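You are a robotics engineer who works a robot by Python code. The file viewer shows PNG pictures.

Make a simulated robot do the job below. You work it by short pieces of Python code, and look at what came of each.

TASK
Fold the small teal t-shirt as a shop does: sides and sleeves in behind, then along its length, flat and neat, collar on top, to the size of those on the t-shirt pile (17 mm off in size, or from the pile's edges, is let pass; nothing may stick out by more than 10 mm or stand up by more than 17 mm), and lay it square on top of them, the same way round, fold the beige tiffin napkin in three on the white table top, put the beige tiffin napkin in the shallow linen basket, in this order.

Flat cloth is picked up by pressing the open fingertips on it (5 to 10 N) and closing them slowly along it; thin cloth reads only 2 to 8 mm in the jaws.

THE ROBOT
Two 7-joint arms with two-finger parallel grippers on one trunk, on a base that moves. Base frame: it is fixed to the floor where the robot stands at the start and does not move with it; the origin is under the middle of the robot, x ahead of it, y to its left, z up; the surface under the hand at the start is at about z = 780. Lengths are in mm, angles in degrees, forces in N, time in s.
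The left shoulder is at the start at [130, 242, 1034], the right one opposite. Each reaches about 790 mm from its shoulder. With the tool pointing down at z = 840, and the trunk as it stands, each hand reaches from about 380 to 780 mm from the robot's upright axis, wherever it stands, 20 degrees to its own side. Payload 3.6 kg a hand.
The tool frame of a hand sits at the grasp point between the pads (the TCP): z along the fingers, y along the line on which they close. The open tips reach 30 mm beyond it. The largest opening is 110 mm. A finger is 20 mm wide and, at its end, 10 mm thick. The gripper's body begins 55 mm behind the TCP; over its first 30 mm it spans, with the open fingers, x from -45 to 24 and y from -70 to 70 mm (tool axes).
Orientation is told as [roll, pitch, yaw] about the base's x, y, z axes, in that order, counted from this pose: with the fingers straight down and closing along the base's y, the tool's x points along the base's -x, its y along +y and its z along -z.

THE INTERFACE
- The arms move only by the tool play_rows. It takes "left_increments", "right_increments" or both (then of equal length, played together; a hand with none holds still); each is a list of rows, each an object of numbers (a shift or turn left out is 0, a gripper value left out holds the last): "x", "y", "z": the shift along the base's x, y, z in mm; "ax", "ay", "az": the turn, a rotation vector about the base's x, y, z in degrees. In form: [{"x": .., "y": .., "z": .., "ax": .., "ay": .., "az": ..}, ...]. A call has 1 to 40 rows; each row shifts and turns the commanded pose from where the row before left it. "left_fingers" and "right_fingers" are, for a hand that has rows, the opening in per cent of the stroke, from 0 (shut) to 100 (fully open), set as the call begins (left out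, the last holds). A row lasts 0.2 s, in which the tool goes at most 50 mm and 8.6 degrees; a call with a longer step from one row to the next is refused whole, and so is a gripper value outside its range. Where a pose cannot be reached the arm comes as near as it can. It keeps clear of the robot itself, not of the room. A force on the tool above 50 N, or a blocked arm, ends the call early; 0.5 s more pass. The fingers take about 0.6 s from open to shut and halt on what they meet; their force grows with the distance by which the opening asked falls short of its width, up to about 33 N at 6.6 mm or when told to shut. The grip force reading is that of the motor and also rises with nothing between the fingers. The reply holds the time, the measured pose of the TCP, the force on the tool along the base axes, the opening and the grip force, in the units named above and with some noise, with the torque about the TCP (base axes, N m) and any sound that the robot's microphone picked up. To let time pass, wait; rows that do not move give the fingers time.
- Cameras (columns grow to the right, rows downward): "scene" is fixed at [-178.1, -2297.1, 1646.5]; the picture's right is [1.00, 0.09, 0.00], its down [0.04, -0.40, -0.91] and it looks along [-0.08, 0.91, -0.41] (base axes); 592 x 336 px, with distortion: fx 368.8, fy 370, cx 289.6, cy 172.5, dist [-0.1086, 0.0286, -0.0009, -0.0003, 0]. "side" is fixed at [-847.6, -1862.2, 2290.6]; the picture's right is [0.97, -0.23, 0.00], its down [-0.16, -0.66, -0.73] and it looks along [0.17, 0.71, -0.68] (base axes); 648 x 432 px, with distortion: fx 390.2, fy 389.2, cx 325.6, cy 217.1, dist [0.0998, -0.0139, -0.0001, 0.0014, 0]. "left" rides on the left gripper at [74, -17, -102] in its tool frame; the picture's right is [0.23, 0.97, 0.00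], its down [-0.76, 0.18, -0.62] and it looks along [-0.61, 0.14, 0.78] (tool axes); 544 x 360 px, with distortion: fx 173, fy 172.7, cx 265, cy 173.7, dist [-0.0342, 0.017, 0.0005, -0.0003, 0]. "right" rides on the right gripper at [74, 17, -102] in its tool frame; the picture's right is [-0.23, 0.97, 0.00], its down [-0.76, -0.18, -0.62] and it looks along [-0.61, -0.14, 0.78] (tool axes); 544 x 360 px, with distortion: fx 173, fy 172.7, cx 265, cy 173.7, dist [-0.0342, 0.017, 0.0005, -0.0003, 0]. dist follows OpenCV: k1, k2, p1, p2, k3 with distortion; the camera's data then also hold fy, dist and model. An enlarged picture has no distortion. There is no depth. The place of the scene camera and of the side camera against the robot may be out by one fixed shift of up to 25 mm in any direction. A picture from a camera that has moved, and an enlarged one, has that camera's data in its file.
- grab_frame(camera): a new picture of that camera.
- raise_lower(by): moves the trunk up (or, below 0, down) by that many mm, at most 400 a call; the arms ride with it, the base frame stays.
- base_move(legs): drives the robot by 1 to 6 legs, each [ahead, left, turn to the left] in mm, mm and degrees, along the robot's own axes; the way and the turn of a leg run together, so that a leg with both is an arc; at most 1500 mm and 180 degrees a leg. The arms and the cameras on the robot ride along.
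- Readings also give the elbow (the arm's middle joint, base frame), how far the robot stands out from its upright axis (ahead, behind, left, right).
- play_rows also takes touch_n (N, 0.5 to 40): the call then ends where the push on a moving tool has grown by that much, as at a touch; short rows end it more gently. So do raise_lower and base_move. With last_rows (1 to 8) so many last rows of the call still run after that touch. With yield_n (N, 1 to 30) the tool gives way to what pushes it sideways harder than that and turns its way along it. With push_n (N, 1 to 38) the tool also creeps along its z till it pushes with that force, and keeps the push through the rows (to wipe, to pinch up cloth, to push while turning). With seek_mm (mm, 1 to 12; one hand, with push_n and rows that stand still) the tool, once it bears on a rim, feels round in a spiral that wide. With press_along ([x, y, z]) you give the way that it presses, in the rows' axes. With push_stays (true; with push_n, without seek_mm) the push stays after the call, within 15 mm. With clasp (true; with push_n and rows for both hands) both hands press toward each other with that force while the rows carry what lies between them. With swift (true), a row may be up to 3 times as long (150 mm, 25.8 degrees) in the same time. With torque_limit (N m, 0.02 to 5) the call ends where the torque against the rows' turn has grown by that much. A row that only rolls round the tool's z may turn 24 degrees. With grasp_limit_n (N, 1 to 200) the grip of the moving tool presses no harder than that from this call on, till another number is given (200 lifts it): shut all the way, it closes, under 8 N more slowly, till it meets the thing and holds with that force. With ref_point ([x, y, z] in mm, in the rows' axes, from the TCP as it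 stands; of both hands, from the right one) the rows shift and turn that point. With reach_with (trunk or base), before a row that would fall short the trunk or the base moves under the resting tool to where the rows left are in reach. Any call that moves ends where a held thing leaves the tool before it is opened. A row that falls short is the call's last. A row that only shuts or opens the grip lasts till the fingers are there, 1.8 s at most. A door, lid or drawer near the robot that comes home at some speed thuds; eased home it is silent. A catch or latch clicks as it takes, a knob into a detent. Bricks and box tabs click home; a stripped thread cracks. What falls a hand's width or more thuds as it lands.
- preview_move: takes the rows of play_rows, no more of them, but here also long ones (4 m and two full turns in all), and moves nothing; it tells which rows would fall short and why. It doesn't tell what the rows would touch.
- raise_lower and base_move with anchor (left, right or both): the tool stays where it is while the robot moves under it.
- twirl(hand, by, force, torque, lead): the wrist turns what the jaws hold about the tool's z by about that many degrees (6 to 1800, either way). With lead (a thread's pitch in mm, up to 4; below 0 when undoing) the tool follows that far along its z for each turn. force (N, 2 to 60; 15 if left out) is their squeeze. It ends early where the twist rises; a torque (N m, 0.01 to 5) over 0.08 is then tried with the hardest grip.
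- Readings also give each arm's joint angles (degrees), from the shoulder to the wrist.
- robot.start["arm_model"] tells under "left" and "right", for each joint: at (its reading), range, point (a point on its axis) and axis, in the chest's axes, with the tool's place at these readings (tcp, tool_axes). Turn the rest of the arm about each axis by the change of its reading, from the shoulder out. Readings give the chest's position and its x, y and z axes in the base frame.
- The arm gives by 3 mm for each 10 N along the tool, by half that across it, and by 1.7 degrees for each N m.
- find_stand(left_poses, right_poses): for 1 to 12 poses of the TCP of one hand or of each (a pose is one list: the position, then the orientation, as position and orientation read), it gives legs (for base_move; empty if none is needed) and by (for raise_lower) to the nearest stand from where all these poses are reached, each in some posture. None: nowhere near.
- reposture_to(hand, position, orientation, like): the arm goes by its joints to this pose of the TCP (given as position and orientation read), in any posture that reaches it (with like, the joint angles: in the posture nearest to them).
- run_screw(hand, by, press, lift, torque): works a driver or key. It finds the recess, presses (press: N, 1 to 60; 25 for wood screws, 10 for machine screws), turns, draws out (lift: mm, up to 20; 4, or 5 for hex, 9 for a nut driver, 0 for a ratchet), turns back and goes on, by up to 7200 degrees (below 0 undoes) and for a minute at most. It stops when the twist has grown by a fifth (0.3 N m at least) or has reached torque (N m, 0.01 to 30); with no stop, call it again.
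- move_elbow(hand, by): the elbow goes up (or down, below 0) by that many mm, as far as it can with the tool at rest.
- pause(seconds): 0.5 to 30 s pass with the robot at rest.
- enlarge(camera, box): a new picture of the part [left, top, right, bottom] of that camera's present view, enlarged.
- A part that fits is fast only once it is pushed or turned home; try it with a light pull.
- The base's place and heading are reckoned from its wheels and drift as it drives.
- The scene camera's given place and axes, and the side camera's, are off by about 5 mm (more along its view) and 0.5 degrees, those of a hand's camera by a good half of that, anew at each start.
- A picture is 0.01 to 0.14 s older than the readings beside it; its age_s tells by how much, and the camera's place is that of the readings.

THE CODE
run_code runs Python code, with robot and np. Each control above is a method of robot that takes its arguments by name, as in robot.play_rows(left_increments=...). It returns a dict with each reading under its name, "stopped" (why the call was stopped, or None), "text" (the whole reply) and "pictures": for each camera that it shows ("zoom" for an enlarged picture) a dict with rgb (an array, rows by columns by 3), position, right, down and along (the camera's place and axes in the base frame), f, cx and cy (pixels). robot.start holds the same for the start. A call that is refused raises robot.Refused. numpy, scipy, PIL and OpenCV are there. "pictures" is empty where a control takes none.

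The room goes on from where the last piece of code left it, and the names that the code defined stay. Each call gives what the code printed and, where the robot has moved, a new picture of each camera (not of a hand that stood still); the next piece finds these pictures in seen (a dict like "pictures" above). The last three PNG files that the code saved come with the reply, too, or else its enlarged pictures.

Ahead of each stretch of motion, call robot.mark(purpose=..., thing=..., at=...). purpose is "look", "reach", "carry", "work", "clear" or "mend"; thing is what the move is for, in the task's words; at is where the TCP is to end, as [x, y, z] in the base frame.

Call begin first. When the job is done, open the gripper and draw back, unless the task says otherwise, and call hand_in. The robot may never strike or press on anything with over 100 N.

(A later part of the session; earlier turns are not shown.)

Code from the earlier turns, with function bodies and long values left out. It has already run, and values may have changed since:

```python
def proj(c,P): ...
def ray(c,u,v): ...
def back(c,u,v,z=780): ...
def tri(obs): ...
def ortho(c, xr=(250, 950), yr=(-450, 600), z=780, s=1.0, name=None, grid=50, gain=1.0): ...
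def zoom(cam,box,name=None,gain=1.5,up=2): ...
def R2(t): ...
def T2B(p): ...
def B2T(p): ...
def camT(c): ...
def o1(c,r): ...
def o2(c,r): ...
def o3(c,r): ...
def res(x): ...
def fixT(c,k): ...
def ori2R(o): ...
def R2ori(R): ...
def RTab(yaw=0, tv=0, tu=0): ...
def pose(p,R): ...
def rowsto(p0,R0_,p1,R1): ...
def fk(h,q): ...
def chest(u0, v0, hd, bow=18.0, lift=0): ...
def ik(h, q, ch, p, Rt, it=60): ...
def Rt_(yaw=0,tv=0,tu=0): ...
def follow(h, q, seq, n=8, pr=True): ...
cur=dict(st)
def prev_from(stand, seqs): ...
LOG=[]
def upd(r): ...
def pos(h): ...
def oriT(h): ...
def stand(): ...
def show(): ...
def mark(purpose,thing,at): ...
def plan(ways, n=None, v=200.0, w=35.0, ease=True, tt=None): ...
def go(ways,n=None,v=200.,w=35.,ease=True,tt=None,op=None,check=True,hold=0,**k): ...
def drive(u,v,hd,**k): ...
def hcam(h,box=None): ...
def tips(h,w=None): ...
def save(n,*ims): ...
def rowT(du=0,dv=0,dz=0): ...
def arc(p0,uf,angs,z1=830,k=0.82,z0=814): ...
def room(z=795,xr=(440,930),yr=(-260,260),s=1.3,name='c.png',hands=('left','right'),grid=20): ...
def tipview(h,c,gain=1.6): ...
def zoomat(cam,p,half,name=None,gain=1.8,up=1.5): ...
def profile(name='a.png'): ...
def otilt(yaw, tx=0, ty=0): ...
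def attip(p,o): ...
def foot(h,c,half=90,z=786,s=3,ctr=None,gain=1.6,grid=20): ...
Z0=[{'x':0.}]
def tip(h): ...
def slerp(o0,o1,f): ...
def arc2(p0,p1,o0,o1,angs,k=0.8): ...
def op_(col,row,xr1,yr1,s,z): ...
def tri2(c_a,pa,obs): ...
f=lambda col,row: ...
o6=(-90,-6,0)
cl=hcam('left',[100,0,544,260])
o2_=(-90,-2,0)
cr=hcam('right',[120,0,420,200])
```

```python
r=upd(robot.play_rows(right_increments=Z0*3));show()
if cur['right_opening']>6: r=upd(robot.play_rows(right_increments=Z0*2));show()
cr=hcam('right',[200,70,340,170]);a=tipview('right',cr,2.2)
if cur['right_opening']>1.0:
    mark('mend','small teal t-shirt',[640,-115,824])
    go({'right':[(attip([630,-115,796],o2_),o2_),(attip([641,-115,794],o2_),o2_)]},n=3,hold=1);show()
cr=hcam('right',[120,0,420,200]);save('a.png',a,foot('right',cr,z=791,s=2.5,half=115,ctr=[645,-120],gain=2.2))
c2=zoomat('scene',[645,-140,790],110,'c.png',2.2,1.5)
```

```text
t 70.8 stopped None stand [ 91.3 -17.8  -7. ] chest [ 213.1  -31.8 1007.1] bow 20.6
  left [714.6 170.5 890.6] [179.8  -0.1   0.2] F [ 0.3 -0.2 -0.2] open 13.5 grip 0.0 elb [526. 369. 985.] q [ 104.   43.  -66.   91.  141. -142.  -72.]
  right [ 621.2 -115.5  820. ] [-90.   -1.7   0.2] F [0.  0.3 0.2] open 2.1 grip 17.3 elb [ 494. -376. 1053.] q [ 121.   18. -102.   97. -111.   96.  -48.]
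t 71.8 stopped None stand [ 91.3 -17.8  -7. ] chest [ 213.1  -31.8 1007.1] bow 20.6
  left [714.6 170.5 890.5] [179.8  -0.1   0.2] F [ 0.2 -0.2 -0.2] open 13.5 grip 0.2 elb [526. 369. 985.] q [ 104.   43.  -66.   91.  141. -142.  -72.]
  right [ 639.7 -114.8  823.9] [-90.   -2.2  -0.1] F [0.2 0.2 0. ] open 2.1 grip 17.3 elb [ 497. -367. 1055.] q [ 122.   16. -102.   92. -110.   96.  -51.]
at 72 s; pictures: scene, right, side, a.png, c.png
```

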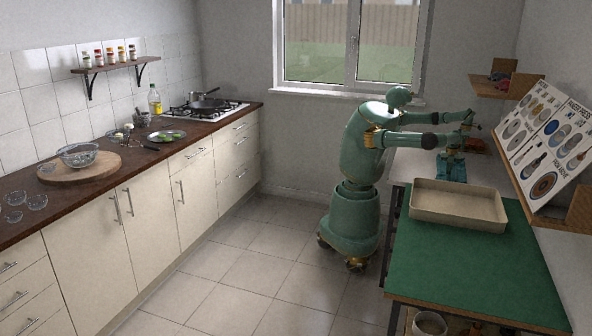

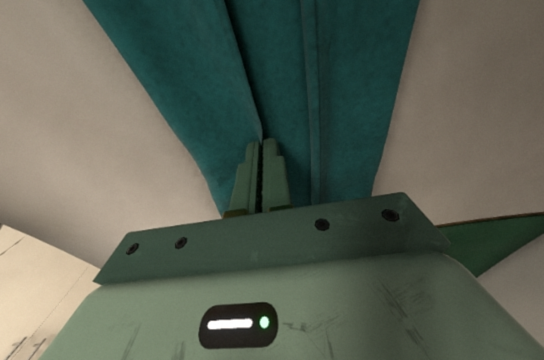

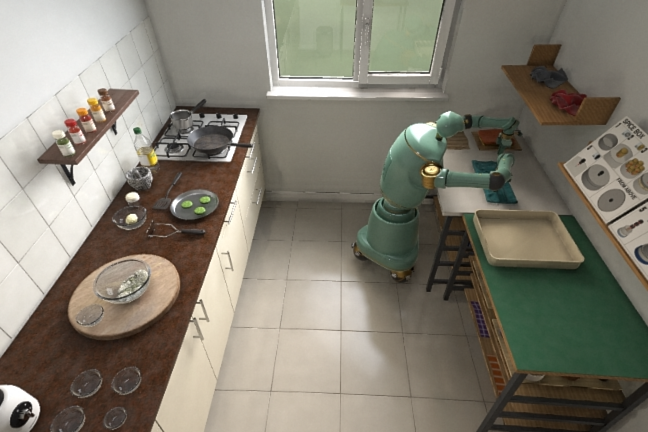

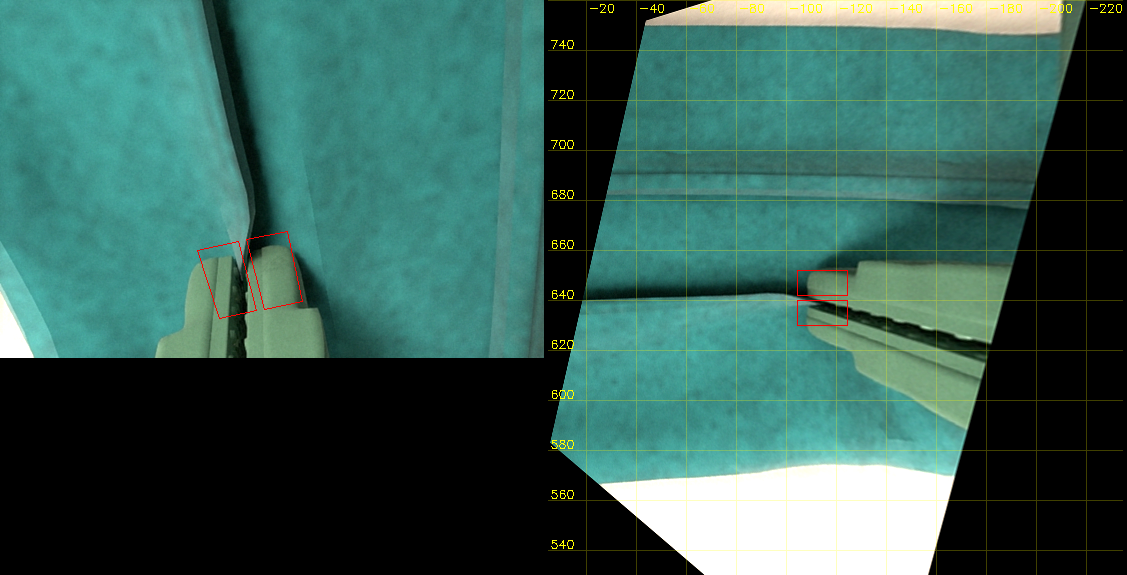

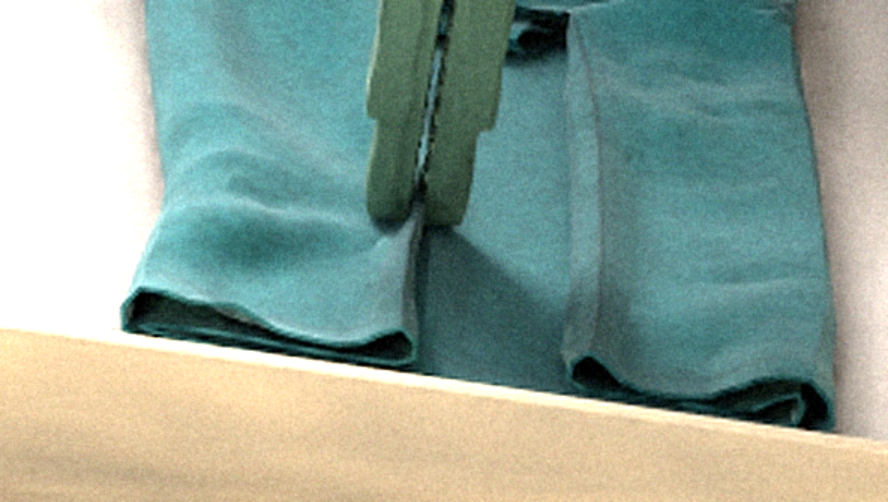

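```python
mark('clear','small teal t-shirt',[610,-130,880])
go({'right':[((642,-115,827),None),((640,-116,850),(-95,-4,0)),((600,-128,885),(-135,-15,0))]},op={'right':40},grasp_limit_n=25);show()
cl=hcam('left',[100,0,544,260]);save('b.png',ortho(cl,(520,790),(-250,250),z=792,s=2.4,gain=2.2,grid=20))
oFar=(-180,-5,0);oNear=(-180,-24,0)
def two(pl,pr,ol=oFar,orr=oNear): return {'left':[(attip(p,ol),ol) for p in pl],'right':[(attip(p,orr),orr) for p in pr]}
for s_ in((82,-95,-7,20.5,-27),(82,-130,-7,20.5,-27)):
    print(prev_from(s_,two([(715,-100,860),(715,-205,815),(715,-205,785),(715,-130,915)],[(590,-150,860),(590,-205,815),(590,-205,785),(590,-130,915)])))
print(prev_from((82,140,-7,20.5,-27),two([(715,110,915),(720,190,815),(720,100,860),(720,10,790)],[(590,110,915),(595,190,815),(590,100,860),(590,10,790)])))
za=zoom('scene',[370,60,450,130],'a.png',1.3,1.5);zb=zoom('side',[400,60,500,140],'c.png',1.1,1.5)
```

```text
t 74.0 stopped None stand [ 91.3 -17.8  -7. ] chest [ 213.   -31.9 1007.1] bow 20.6
  left [714.5 170.4 890.7] [179.8  -0.1   0.2] F [ 0.2 -0.1 -0.2] open 13.5 grip 0.0 elb [526. 369. 985.] q [ 104.   43.  -66.   91.  141. -142.  -72.]
  right [ 599.7 -128.3  885.4] [-135.1  -15.2    0.1] F [-0.4  0.1  0.1] open 40.2 grip 0.1 elb [ 474. -407. 1081.] q [ 127.   24.  -95.  112. -122.  101.    6.]
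every row is in reach
every row is in reach
every row is in reach
at 74 s; pictures: scene, right, side, b.png, a.png, c.png
```

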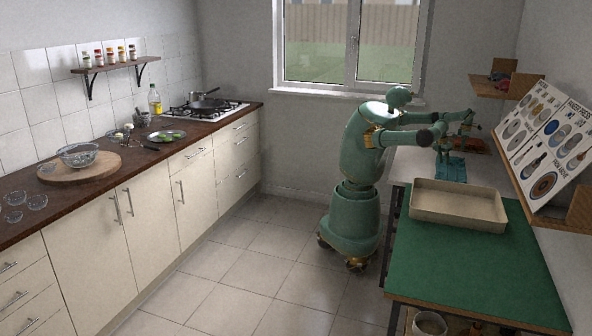

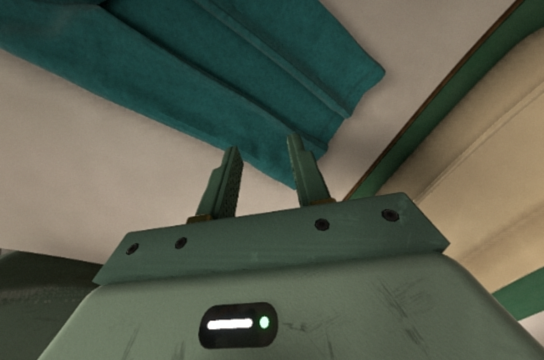

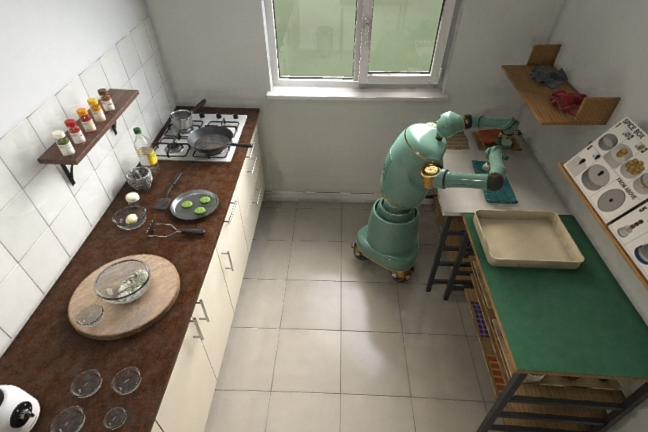

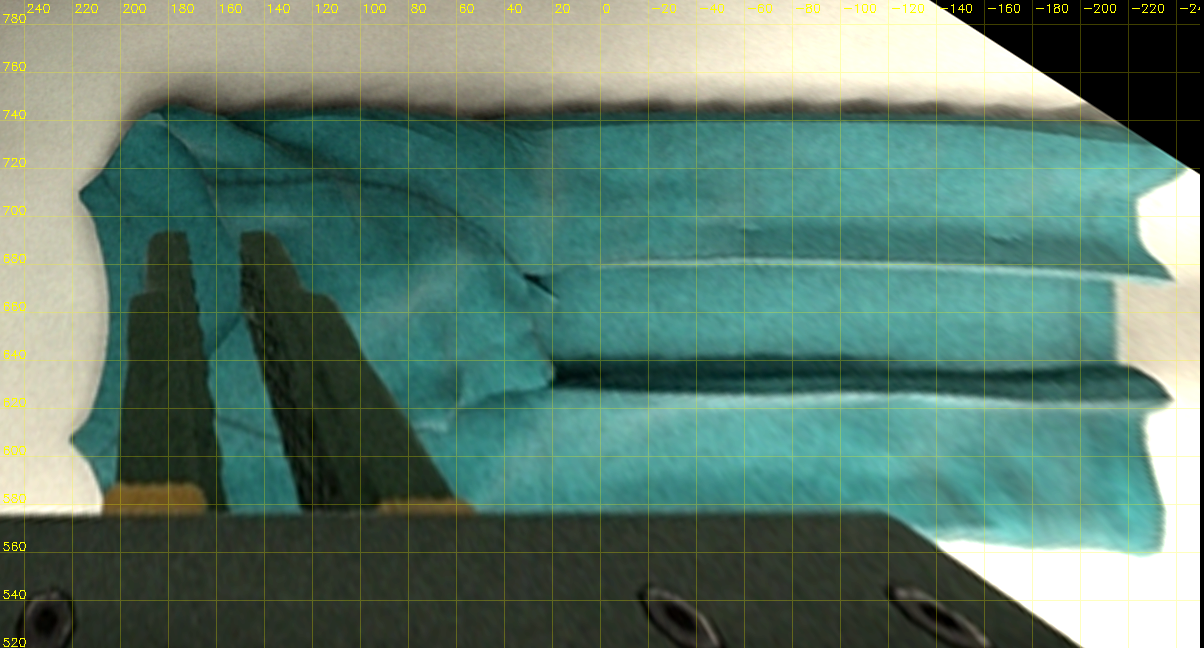

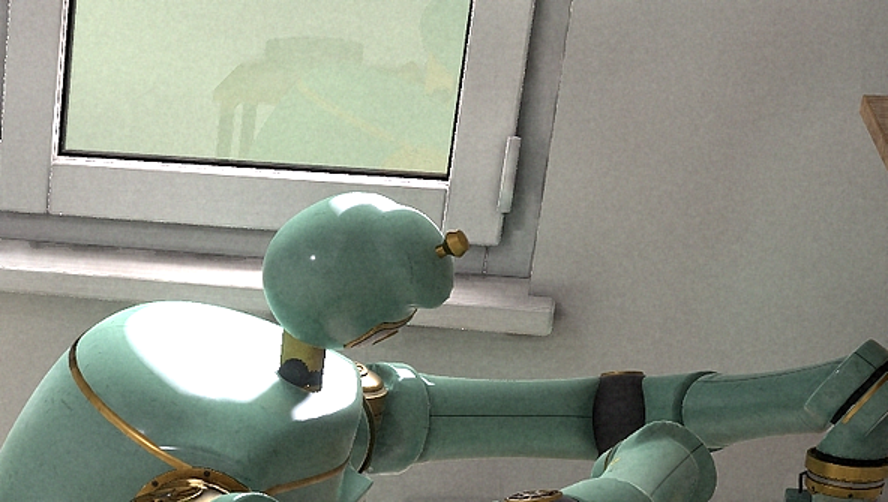

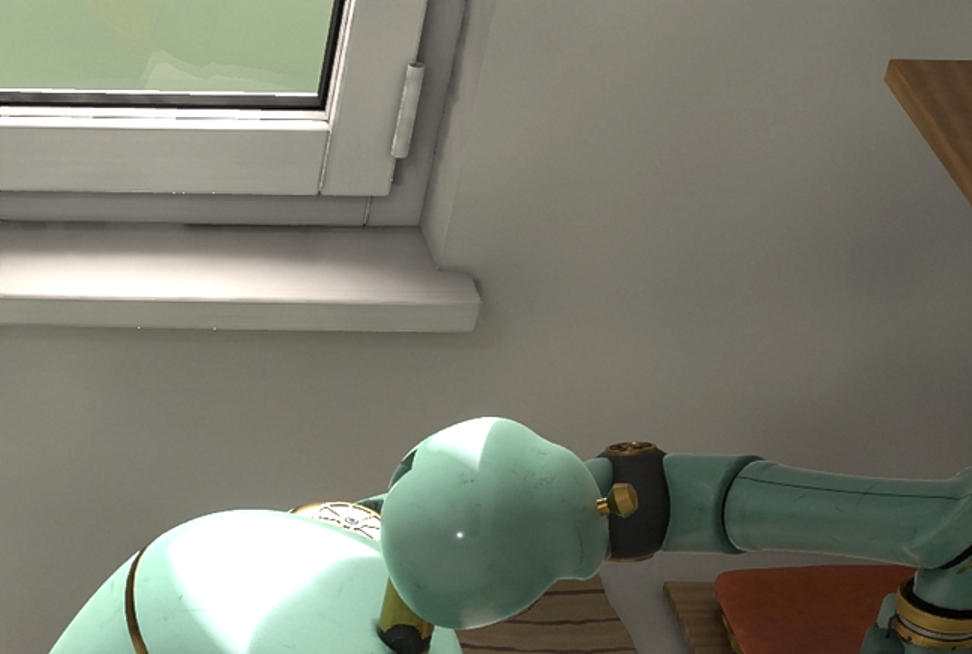

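```python
print('sill',tri([(fixT(za,'scene'),552/1.5,310/1.5),(fixT(zb,'side'),480/1.5,301/1.5)]),tri([(fixT(za,'scene'),553/1.5,297/1.5),(fixT(zb,'side'),474/1.5,274/1.5)]))
mark('reach','small teal t-shirt',[712,-205,848])
r=drive(82,-95,-7);show()
oFar=(-180,-5,0);oNear=(-180,-24,0)
go({'left':[((725,-40,895),(-180,-3,0)),((722,-170,875),oFar),(attip([716,-206,818],oFar),oFar)],
    'right':[((575,-203,875),(-165,-22,0)),((574,-205,860),oNear),(attip([590,-206,820],oNear),oNear)]},op={'left':34,'right':34});show()
cl=hcam('left',[130,20,400,200]);cr=hcam('right',[130,20,400,200])
save('a.png',foot('left',cl,z=790,gain=2.),foot('right',cr,z=790,gain=2.))
c1=zoomat('side',[640,-210,880],220,'b.png',1.5)
```

```text
sill (array([ 449.7,  631.4, 1028.8]), [np.float64(0.19610887766731247), np.float64(0.19610887766737495)]) (array([ 449.1,  667.6, 1035.6]), [np.float64(0.6165617109464275), np.float64(0.6165617109461693)])
t 75.3 stopped None stand [ 77.3 -92.2  -6.9] chest [ 203.4 -109.9 1007.3] bow 20.6
  left [705.6  91.5 890.6] [179.7  -0.1   0.3] F [ 0.3 -0.4 -0.1] open 13.5 grip 0.1 elb [518. 291. 985.] q [ 104.   43.  -66.   91.  141. -142.  -72.]
  right [ 590.5 -206.6  885.1] [-135.1  -15.1    0.1] F [-0.2 -0.1 -0.4] open 40.2 grip 0.1 elb [ 464. -486. 1081.] q [ 127.   24.  -95.  112. -122.  101.    6.]
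t 78.1 stopped None stand [ 77.3 -92.2  -6.9] chest [ 203.4 -109.6 1007.4] bow 20.6
  left [ 713.  -205.5  847.6] [-179.7   -4.8    0. ] F [ 0.2 -0.1 -0.2] open 33.6 grip 0.0 elb [550.  38. 983.] q [ 106.   -5.  -72.   56.  114. -125.  -72.]
  right [ 577.7 -205.7  847.9] [180.  -24.1  -0. ] F [-0.3  0.1 -0.4] open 34.2 grip 0.0 elb [ 469. -494. 1036.] q [ 118.   25.  -93.  122. -142.  105.   58.]
at 78 s; pictures: scene, right, left, side, a.png, b.png
```

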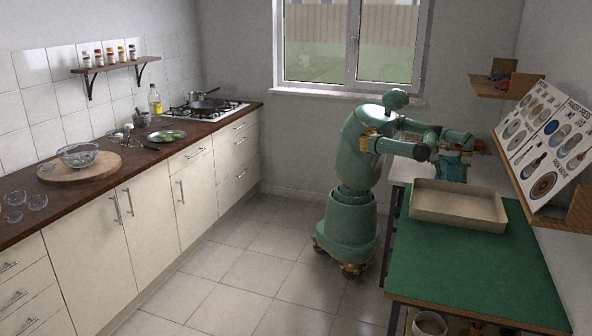

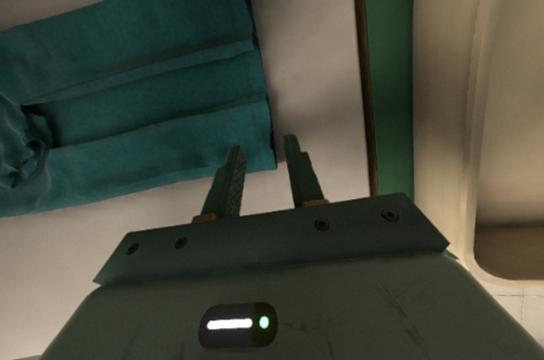

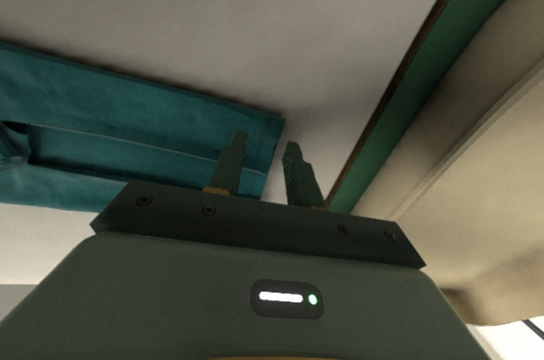

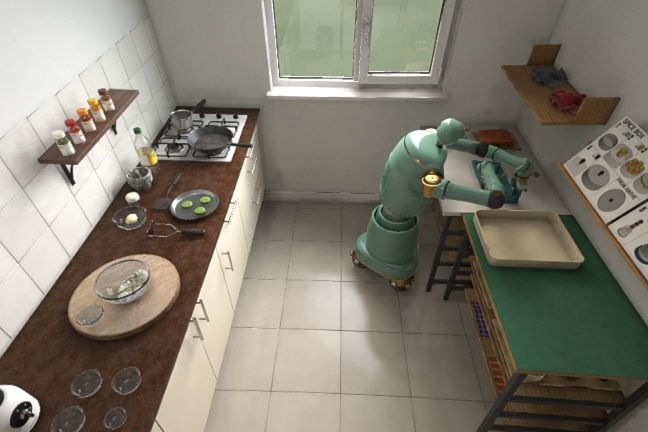

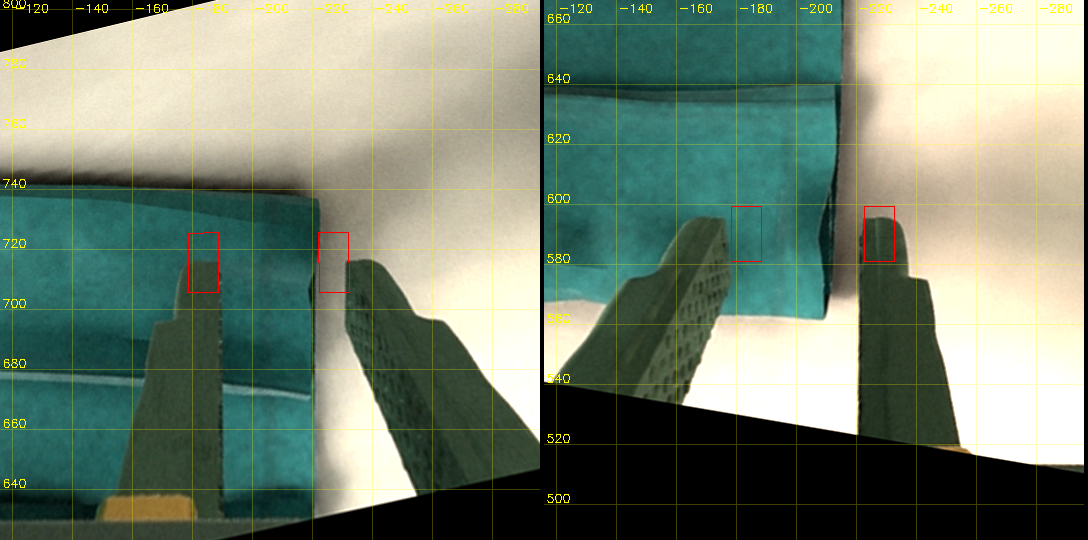

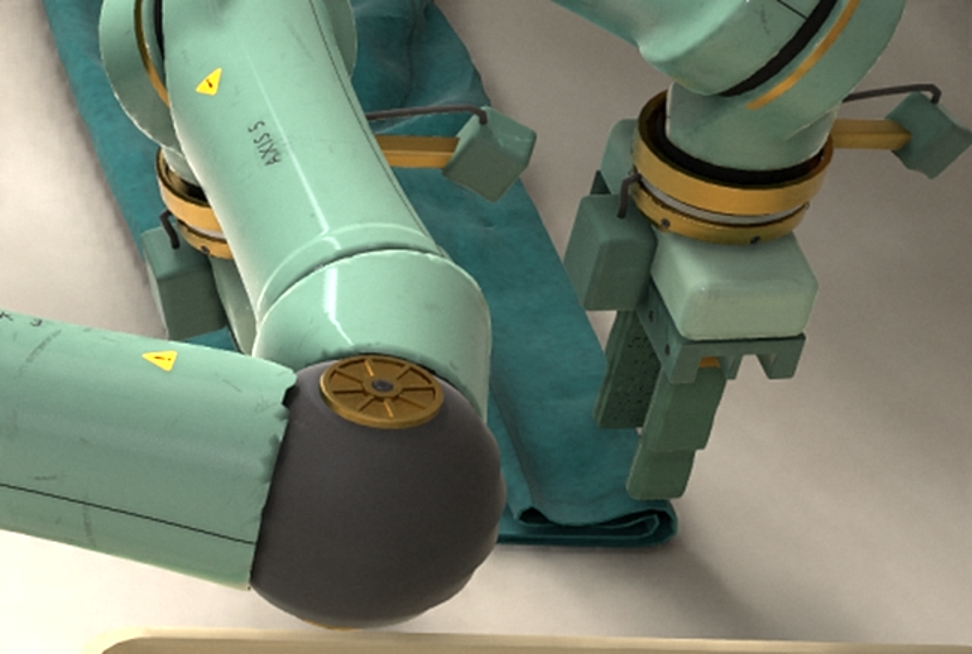

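```python
oFar=(-180,-3,5);oNear=(-180,-22,5)
mark('reach','small teal t-shirt',[708,-207,816])
go({'left':[(attip([709,-207.5,797],oFar),oFar)],'right':[(attip([595,-200.5,800],oNear),oNear)]},n=2)
r=upd(robot.play_rows(left_increments=Z0*8,right_increments=Z0*8,push_n=7));show();print(tip('left'),tip('right'))
cl=hcam('left',[180,70,360,200]);cr=hcam('right',[180,70,360,200])
save('b.png',tipview('left',cl,2.2),tipview('right',cr,2.2))
```

```text
t 80.8 stopped None stand [ 77.3 -92.3  -6.9] chest [ 202.5 -109.4 1007.8] bow 20.5
  left [ 708.4 -208.8  814.1] [180.   -3.5   4.7] F [ 3.7 -0.8  6.7] open 33.6 grip 0.3 elb [542.  18. 971.] q [ 103.   -8.  -74.   50.  112. -125.  -74.]
  right [ 588.3 -202.   816. ] [-180.   -22.1    5. ] F [-3.6 -1.7  8.8] open 34.2 grip 0.3 elb [ 467. -502. 1001.] q [ 111.   27.  -92.  120. -143.   99.   58.]
[ 710.2 -206.4  784.3] [ 599.5 -199.5  788.3]
at 81 s; pictures: scene, right, left, side, b.png
```

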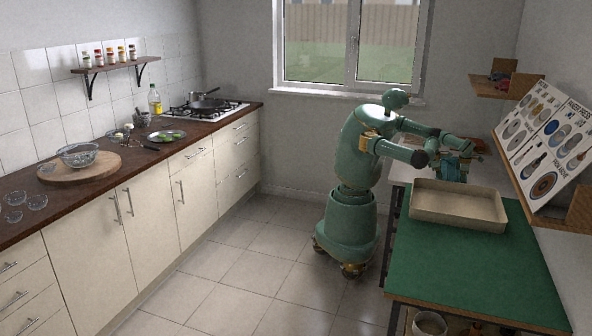

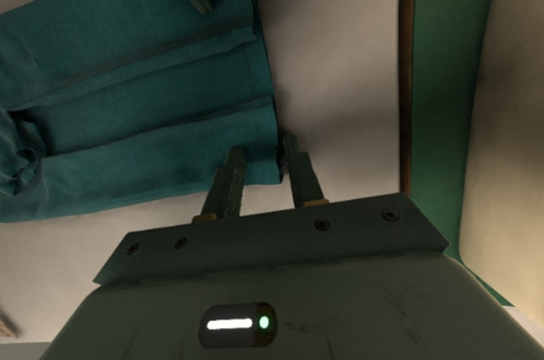

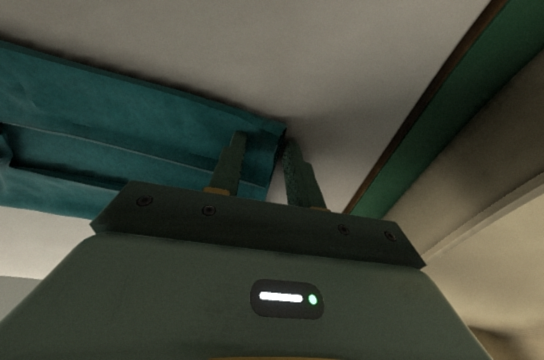

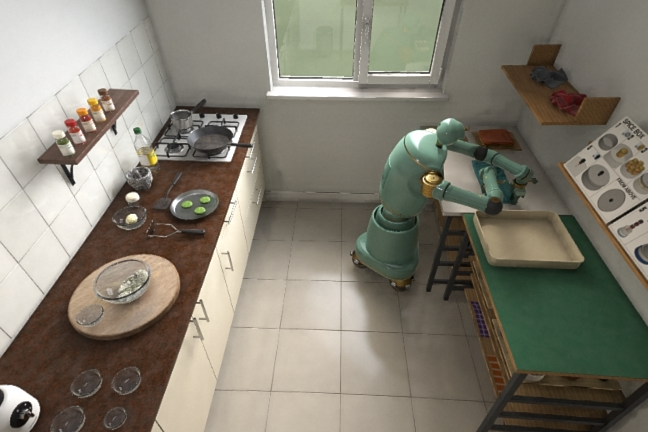

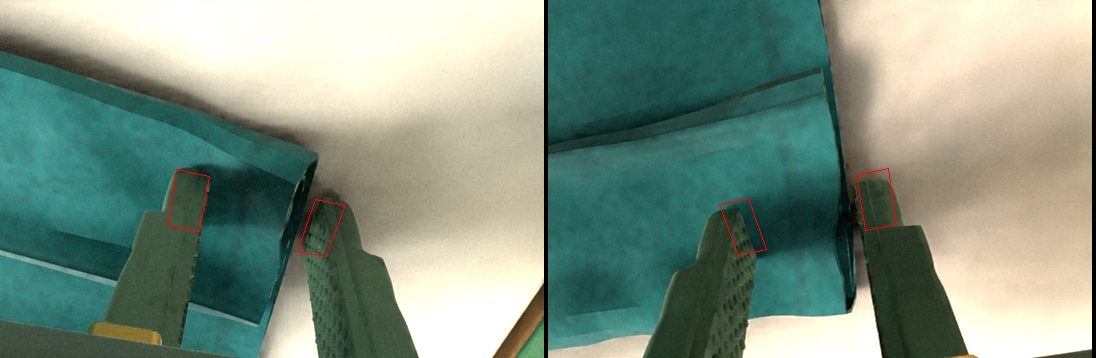

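```python
c1=zoomat('side',[630,-210,920],200,'a.png',1.4);c2=zoomat('scene',[630,-210,930],200,'b.png',1.6)
print(B2T(cur['left_ft_torque'])*10,B2T(cur['right_ft_torque'])*10,LOG[-1]['text'][:600])
```

```text
[ 0.2 -0.4  0.9] [-1.3  0.5 -0.3] t: 80.8
left_position: [623.4, -396.0, 814.1]
left_orientation: [-4.7, 3.5, 163.7]
left_ft_force: [3.3, -1.8, 6.7]
left_mean force: [0.88, -0.73, 1.99]
left_ft_torque: [0.01, -0.04, 0.09]
left_opening: 33.6
left_grip_force: 0.3
left_joint angles: [103.3, -8.5, -74.1, 49.8, 112.3, -125.4, -73.9]
left_elbow: [526.0, -131.9, 971.0]
right_position: [509.8, -356.3, 816.0]
right_orientation: [-5.4, 22.0, 162.0]
right_ft_force: [-3.9, -0.6, 8.8]
right_mean force: [-0.46, 0.16, 1.38]
right_ft_torque: [-0.11, 0.08, -0.03]
right_opening: 34.2
right_grip_force: 0.3
right_joint angles: [110.7, 27.1, -92.1
at 81 s; pictures: a.png, b.png
```

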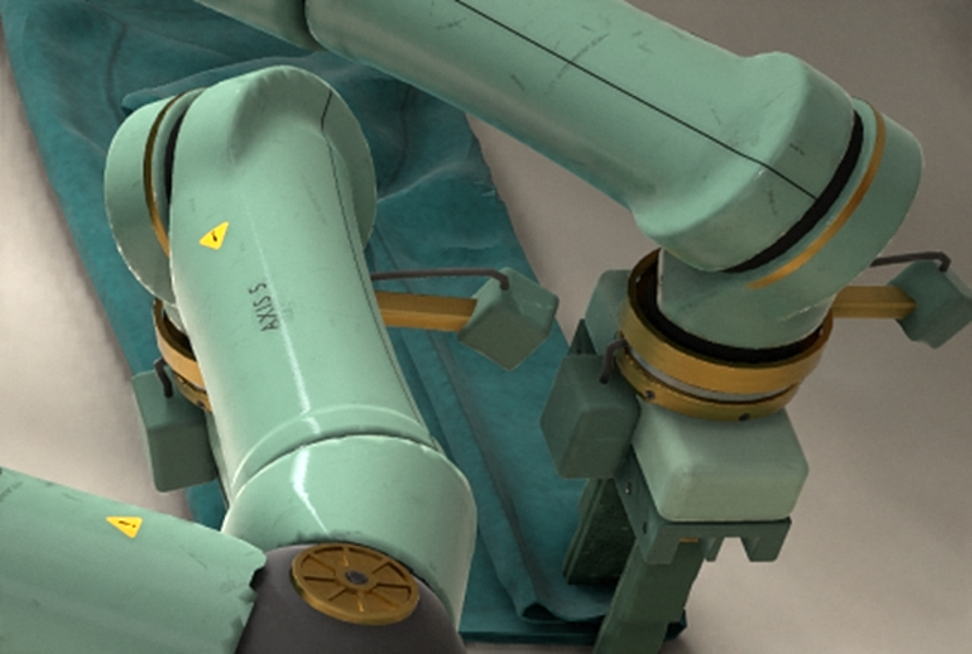

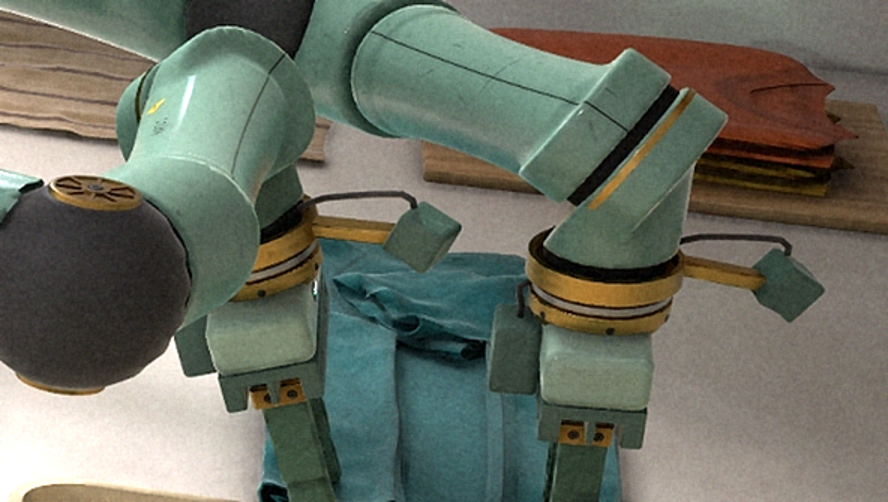

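```python
mark('work','small teal t-shirt',[708,-195,815])
rows=[rowT(0,4.2)]*3+[rowT()]*3
r=upd(robot.play_rows(left_increments=rows,right_increments=rows,left_fingers=0,right_fingers=0,push_n=7,grasp_limit_n=20));show()
TL,TR=tip('left'),tip('right');print(TL,TR)
oF2=(-180,-3,0);oN2=(-180,-22,0)
if min(cur['left_opening'],cur['right_opening'])>2:
    go({'left':[(attip(TL+[0,4,20],oFar),oFar),(attip(TL+[0,18,55],oF2),oF2)],'right':[(attip(TR+[0,4,20],oNear),oNear),(attip(TR+[0,18,55],oN2),oN2)]},v=120);show()
c1=zoomat('side',[650,-190,820],140,'a.png',1.8);c2=zoomat('scene',[650,-190,830],140,'b.png',1.8)
```

```text
t 82.2 stopped None stand [ 77.3 -92.2  -6.9] chest [ 202.4 -109.3 1007.7] bow 20.5
  left [ 707.7 -196.7  815. ] [179.9  -3.6   4.9] F [-0.7  0.2  7.6] open 4.5 grip 21.1 elb [547.  33. 969.] q [ 103.   -6.  -74.   54.  114. -127.  -72.]
  right [ 589.1 -189.4  816.6] [179.9 -22.    5.3] F [-0.8 -0.5  7.6] open 4.5 grip 15.9 elb [ 473. -492. 1000.] q [ 111.   25.  -92.  118. -143.   99.   59.]
[ 709.6 -194.2  785.2] [ 600.4 -186.8  788.9]
t 83.3 stopped None stand [ 77.3 -92.2  -6.9] chest [ 203.7 -109.8 1007.2] bow 20.6
  left [ 708.5 -175.5  867.2] [179.8  -2.6  -0.1] F [ 0.1 -0.3 -0.2] open 4.2 grip 20.1 elb [558.  68. 991.] q [ 107.    1.  -71.   62.  122. -130.  -68.]
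  right [ 588.6 -169.   869.4] [179.8 -22.1  -0.3] F [-0.2  0.1 -0.6] open 3.9 grip 20.6 elb [ 484. -455. 1049.] q [ 120.   18.  -91.  114. -138.  108.   56.]
at 84 s; pictures: scene, right, left, side, a.png, b.png
```

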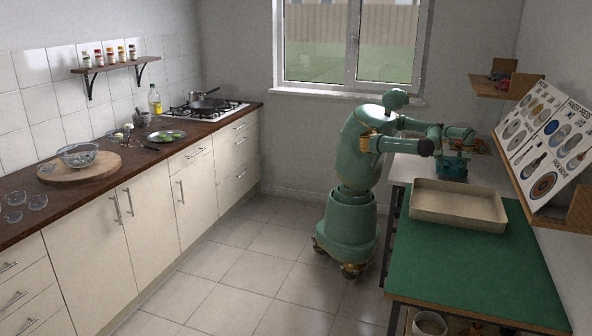

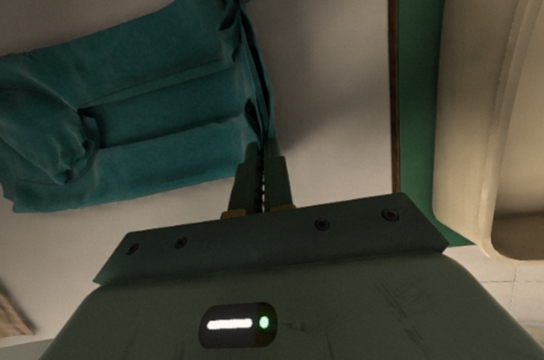

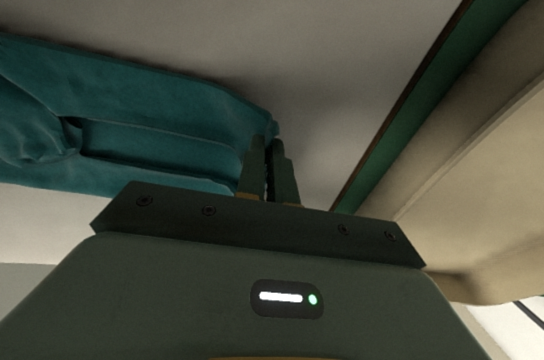

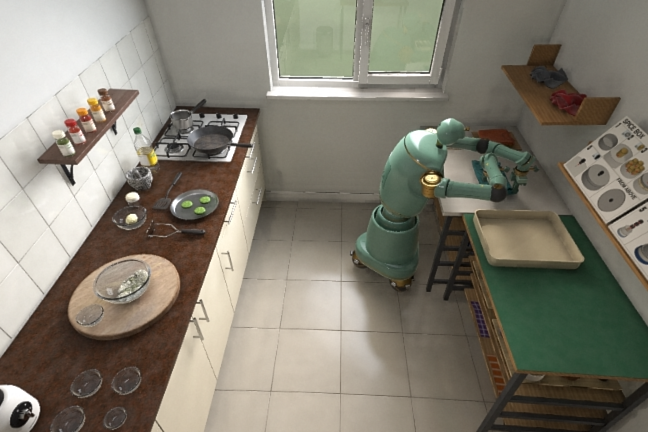

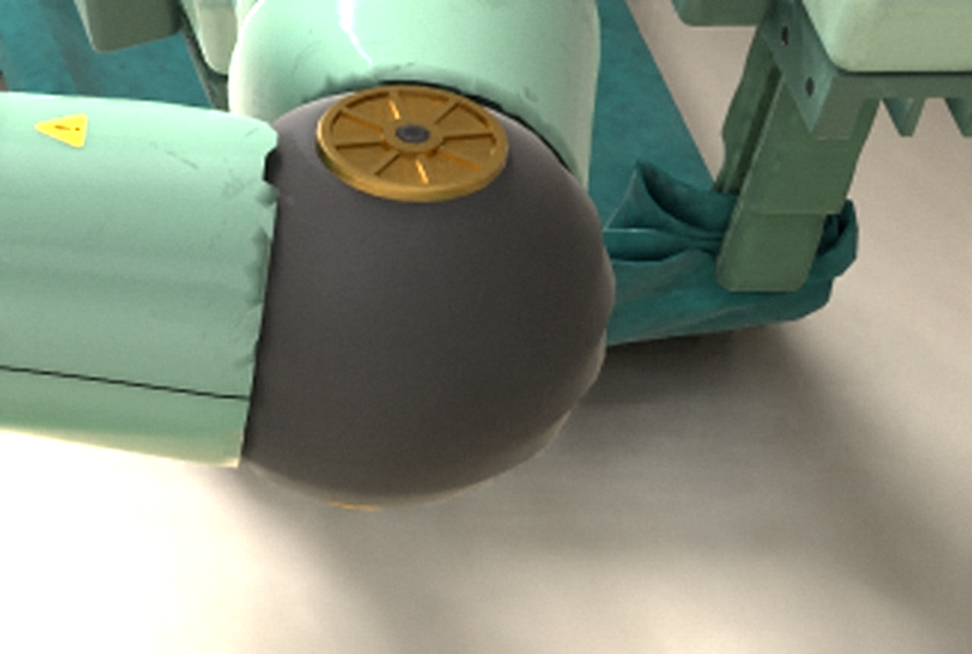

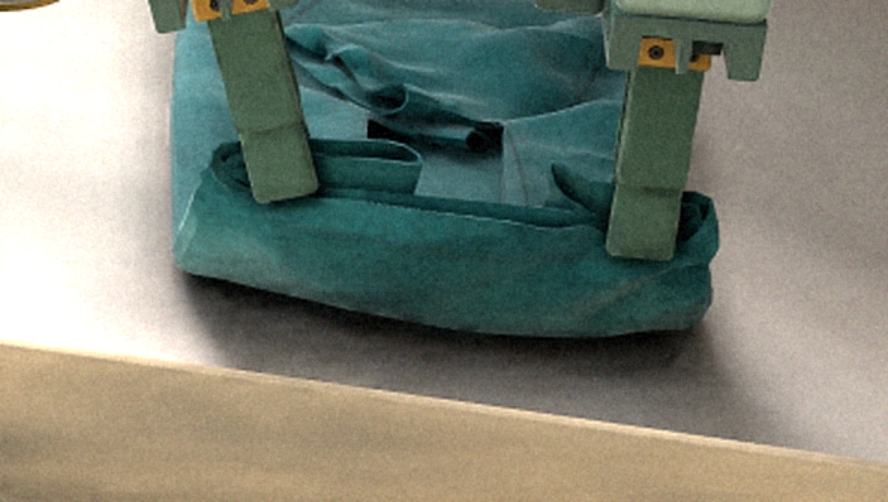

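```python
show()
mark('work','small teal t-shirt',[712,175,850])
go({'left':[(attip([711,-152,885],oF2),oF2),(attip([712,-115,918],oF2),oF2)],'right':[(attip([602,-145,889],oN2),oN2),(attip([603,-108,922],oN2),oN2)]},v=130)
s=stand();r=drive(s[0]+1,s[1]+232,s[2]);show();print(tip('left'),tip('right'))
c1=zoomat('side',[650,70,830],210,'a.png',1.8);c2=zoomat('scene',[650,70,830],200,'b.png',1.8)
```

```text
t 83.3 stopped None stand [ 77.3 -92.2  -6.9] chest [ 203.7 -109.8 1007.2] bow 20.6
  left [ 708.5 -175.5  867.2] [179.8  -2.6  -0.1] F [ 0.1 -0.3 -0.2] open 4.2 grip 20.1 elb [558.  68. 991.] q [ 107.    1.  -71.   62.  122. -130.  -68.]
  right [ 588.6 -169.   869.4] [179.8 -22.1  -0.3] F [-0.2  0.1 -0.6] open 3.9 grip 20.6 elb [ 484. -455. 1049.] q [ 120.   18.  -91.  114. -138.  108.   56.]
t 87.6 stopped None stand [ 79.6 136.5  -6.9] chest [ 204.5  123.4 1007.5] bow 20.6
  left [712.  117.3 947. ] [-179.9   -3.     0.3] F [ 0.5 -0.2 -0.4] open 4.2 grip 20.2 elb [ 561.  353. 1044.] q [ 117.   10.  -73.   68.  139. -138.  -63.]
  right [593.6 124.8 949.2] [-179.7  -21.9    0. ] F [-0.3  0.2 -0.6] open 3.9 grip 20.7 elb [ 488. -162. 1101.] q [ 129.    7.  -85.  101. -130.  113.   50.]
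[713.5 117.4 917. ] [604.8 124.8 921.4]
at 89 s; pictures: scene, right, left, side, a.png, b.png
```

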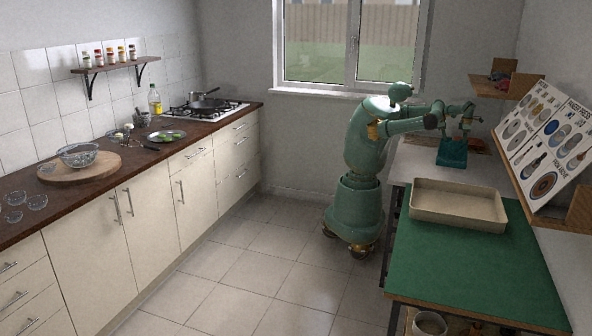

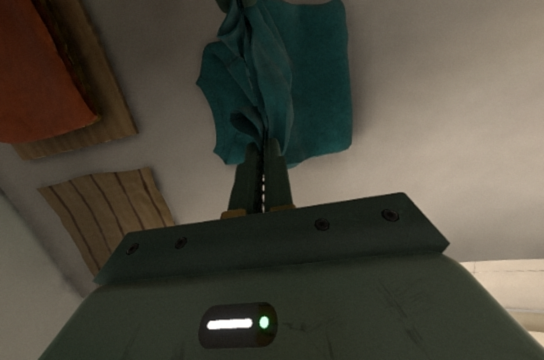

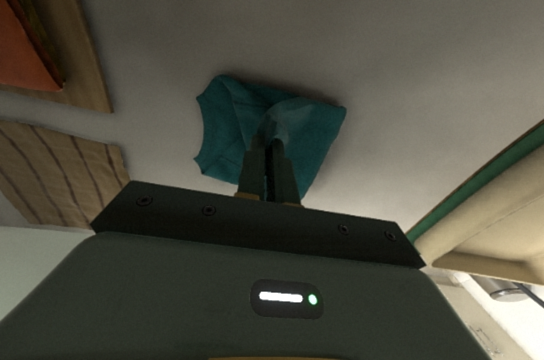

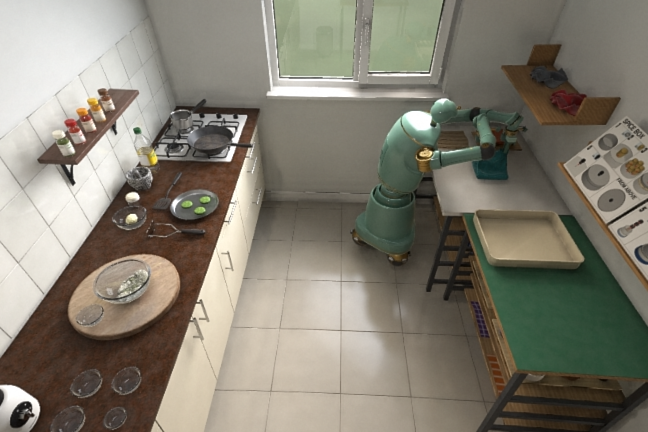

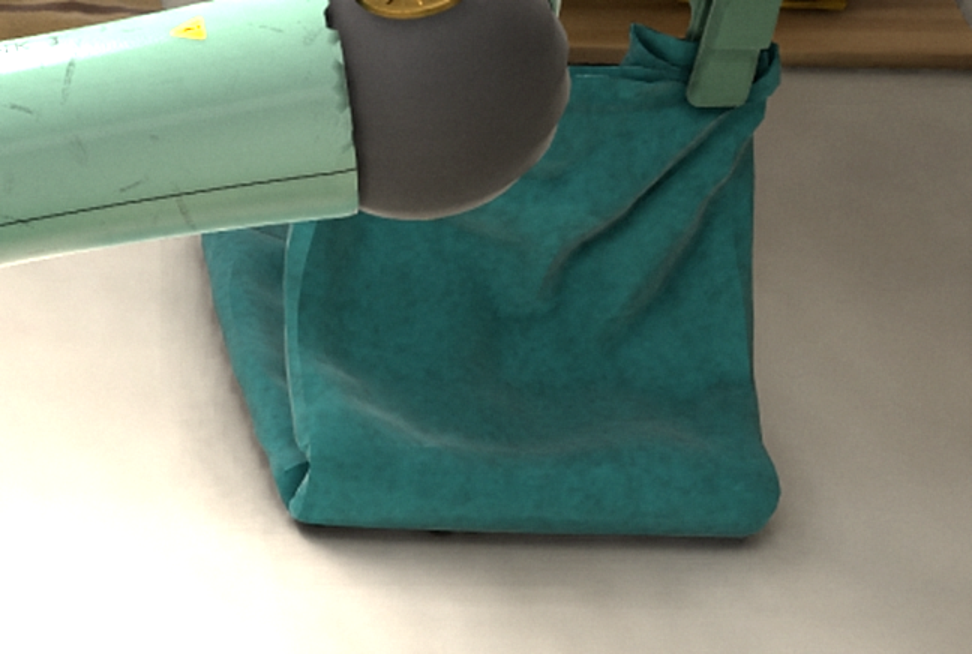

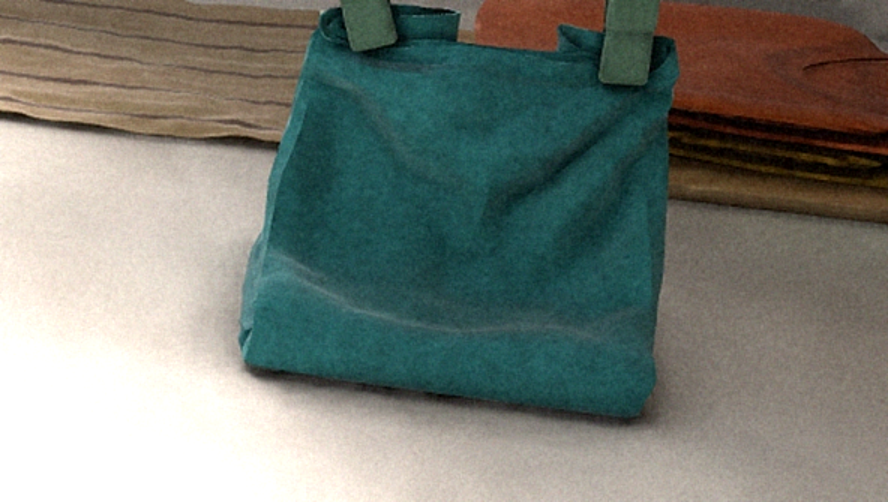

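```python
cl=hcam('left',[170,50,380,200]);cr=hcam('right',[170,0,380,190])
xr,yr=(530,780),(-50,250)
save('a.png',*[ortho(c,xr,yr,z=z,s=2,gain=2.3,grid=20) for c,z in((cl,788),(cr,788),(c1,788))])
```

```text
at 92 s; pictures: a.png
```

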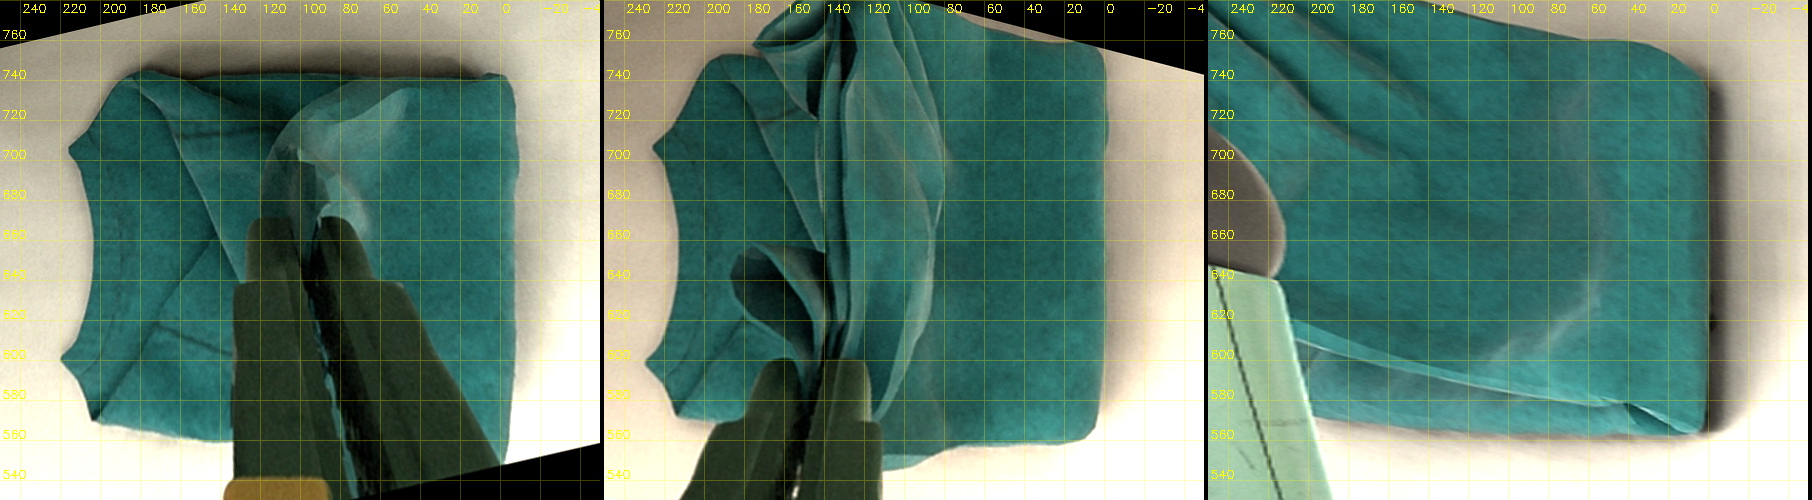

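```python
mark('work','small teal t-shirt',[713,175,842])
def oo(f): return (-180,-3,-12*f),(-180,-22,-12*f)
L=[(714,138,888),(714,157,850),(714,168,814)];Rr=[(605,146,892),(606,165,854),(606,176,817)];fs=[.35,.7,1]
go({'left':[(attip(p,oo(f)[0]),oo(f)[0]) for p,f in zip(L,fs)],'right':[(attip(p,oo(f)[1]),oo(f)[1]) for p,f in zip(Rr,fs)]},v=110);show()
cl=hcam('left',[130,30,420,200]);cr=hcam('right',[130,0,420,200])
c1=zoomat('side',[650,100,810],190,'b.png',1.9);c2=zoomat('scene',[650,100,810],170,'c.png',1.9)
save('a.png',*[ortho(c,xr,yr,z=z,s=2,gain=2.3,grid=20) for c,z in((cl,797),(cr,797),(c1,790))])
```

```text
t 94.1 stopped None stand [ 79.6 136.5  -7. ] chest [ 204.5  123.4 1007.5] bow 20.6
  left [712.2 174.2 843.2] [-179.8   -3.   -12. ] F [ 0.3  0.1 -0.1] open 4.2 grip 20.0 elb [548. 440. 934.] q [  95.   26.  -60.   88.  119. -123.  -75.]
  right [594.5 181.6 843.7] [180.  -22.2 -11.9] F [-0.2  0.3 -0.6] open 3.9 grip 20.3 elb [ 496.  -67. 1063.] q [ 123.  -11.  -99.   88. -136.  112.   54.]
at 94 s; pictures: scene, right, left, side, b.png, c.png, a.png
```

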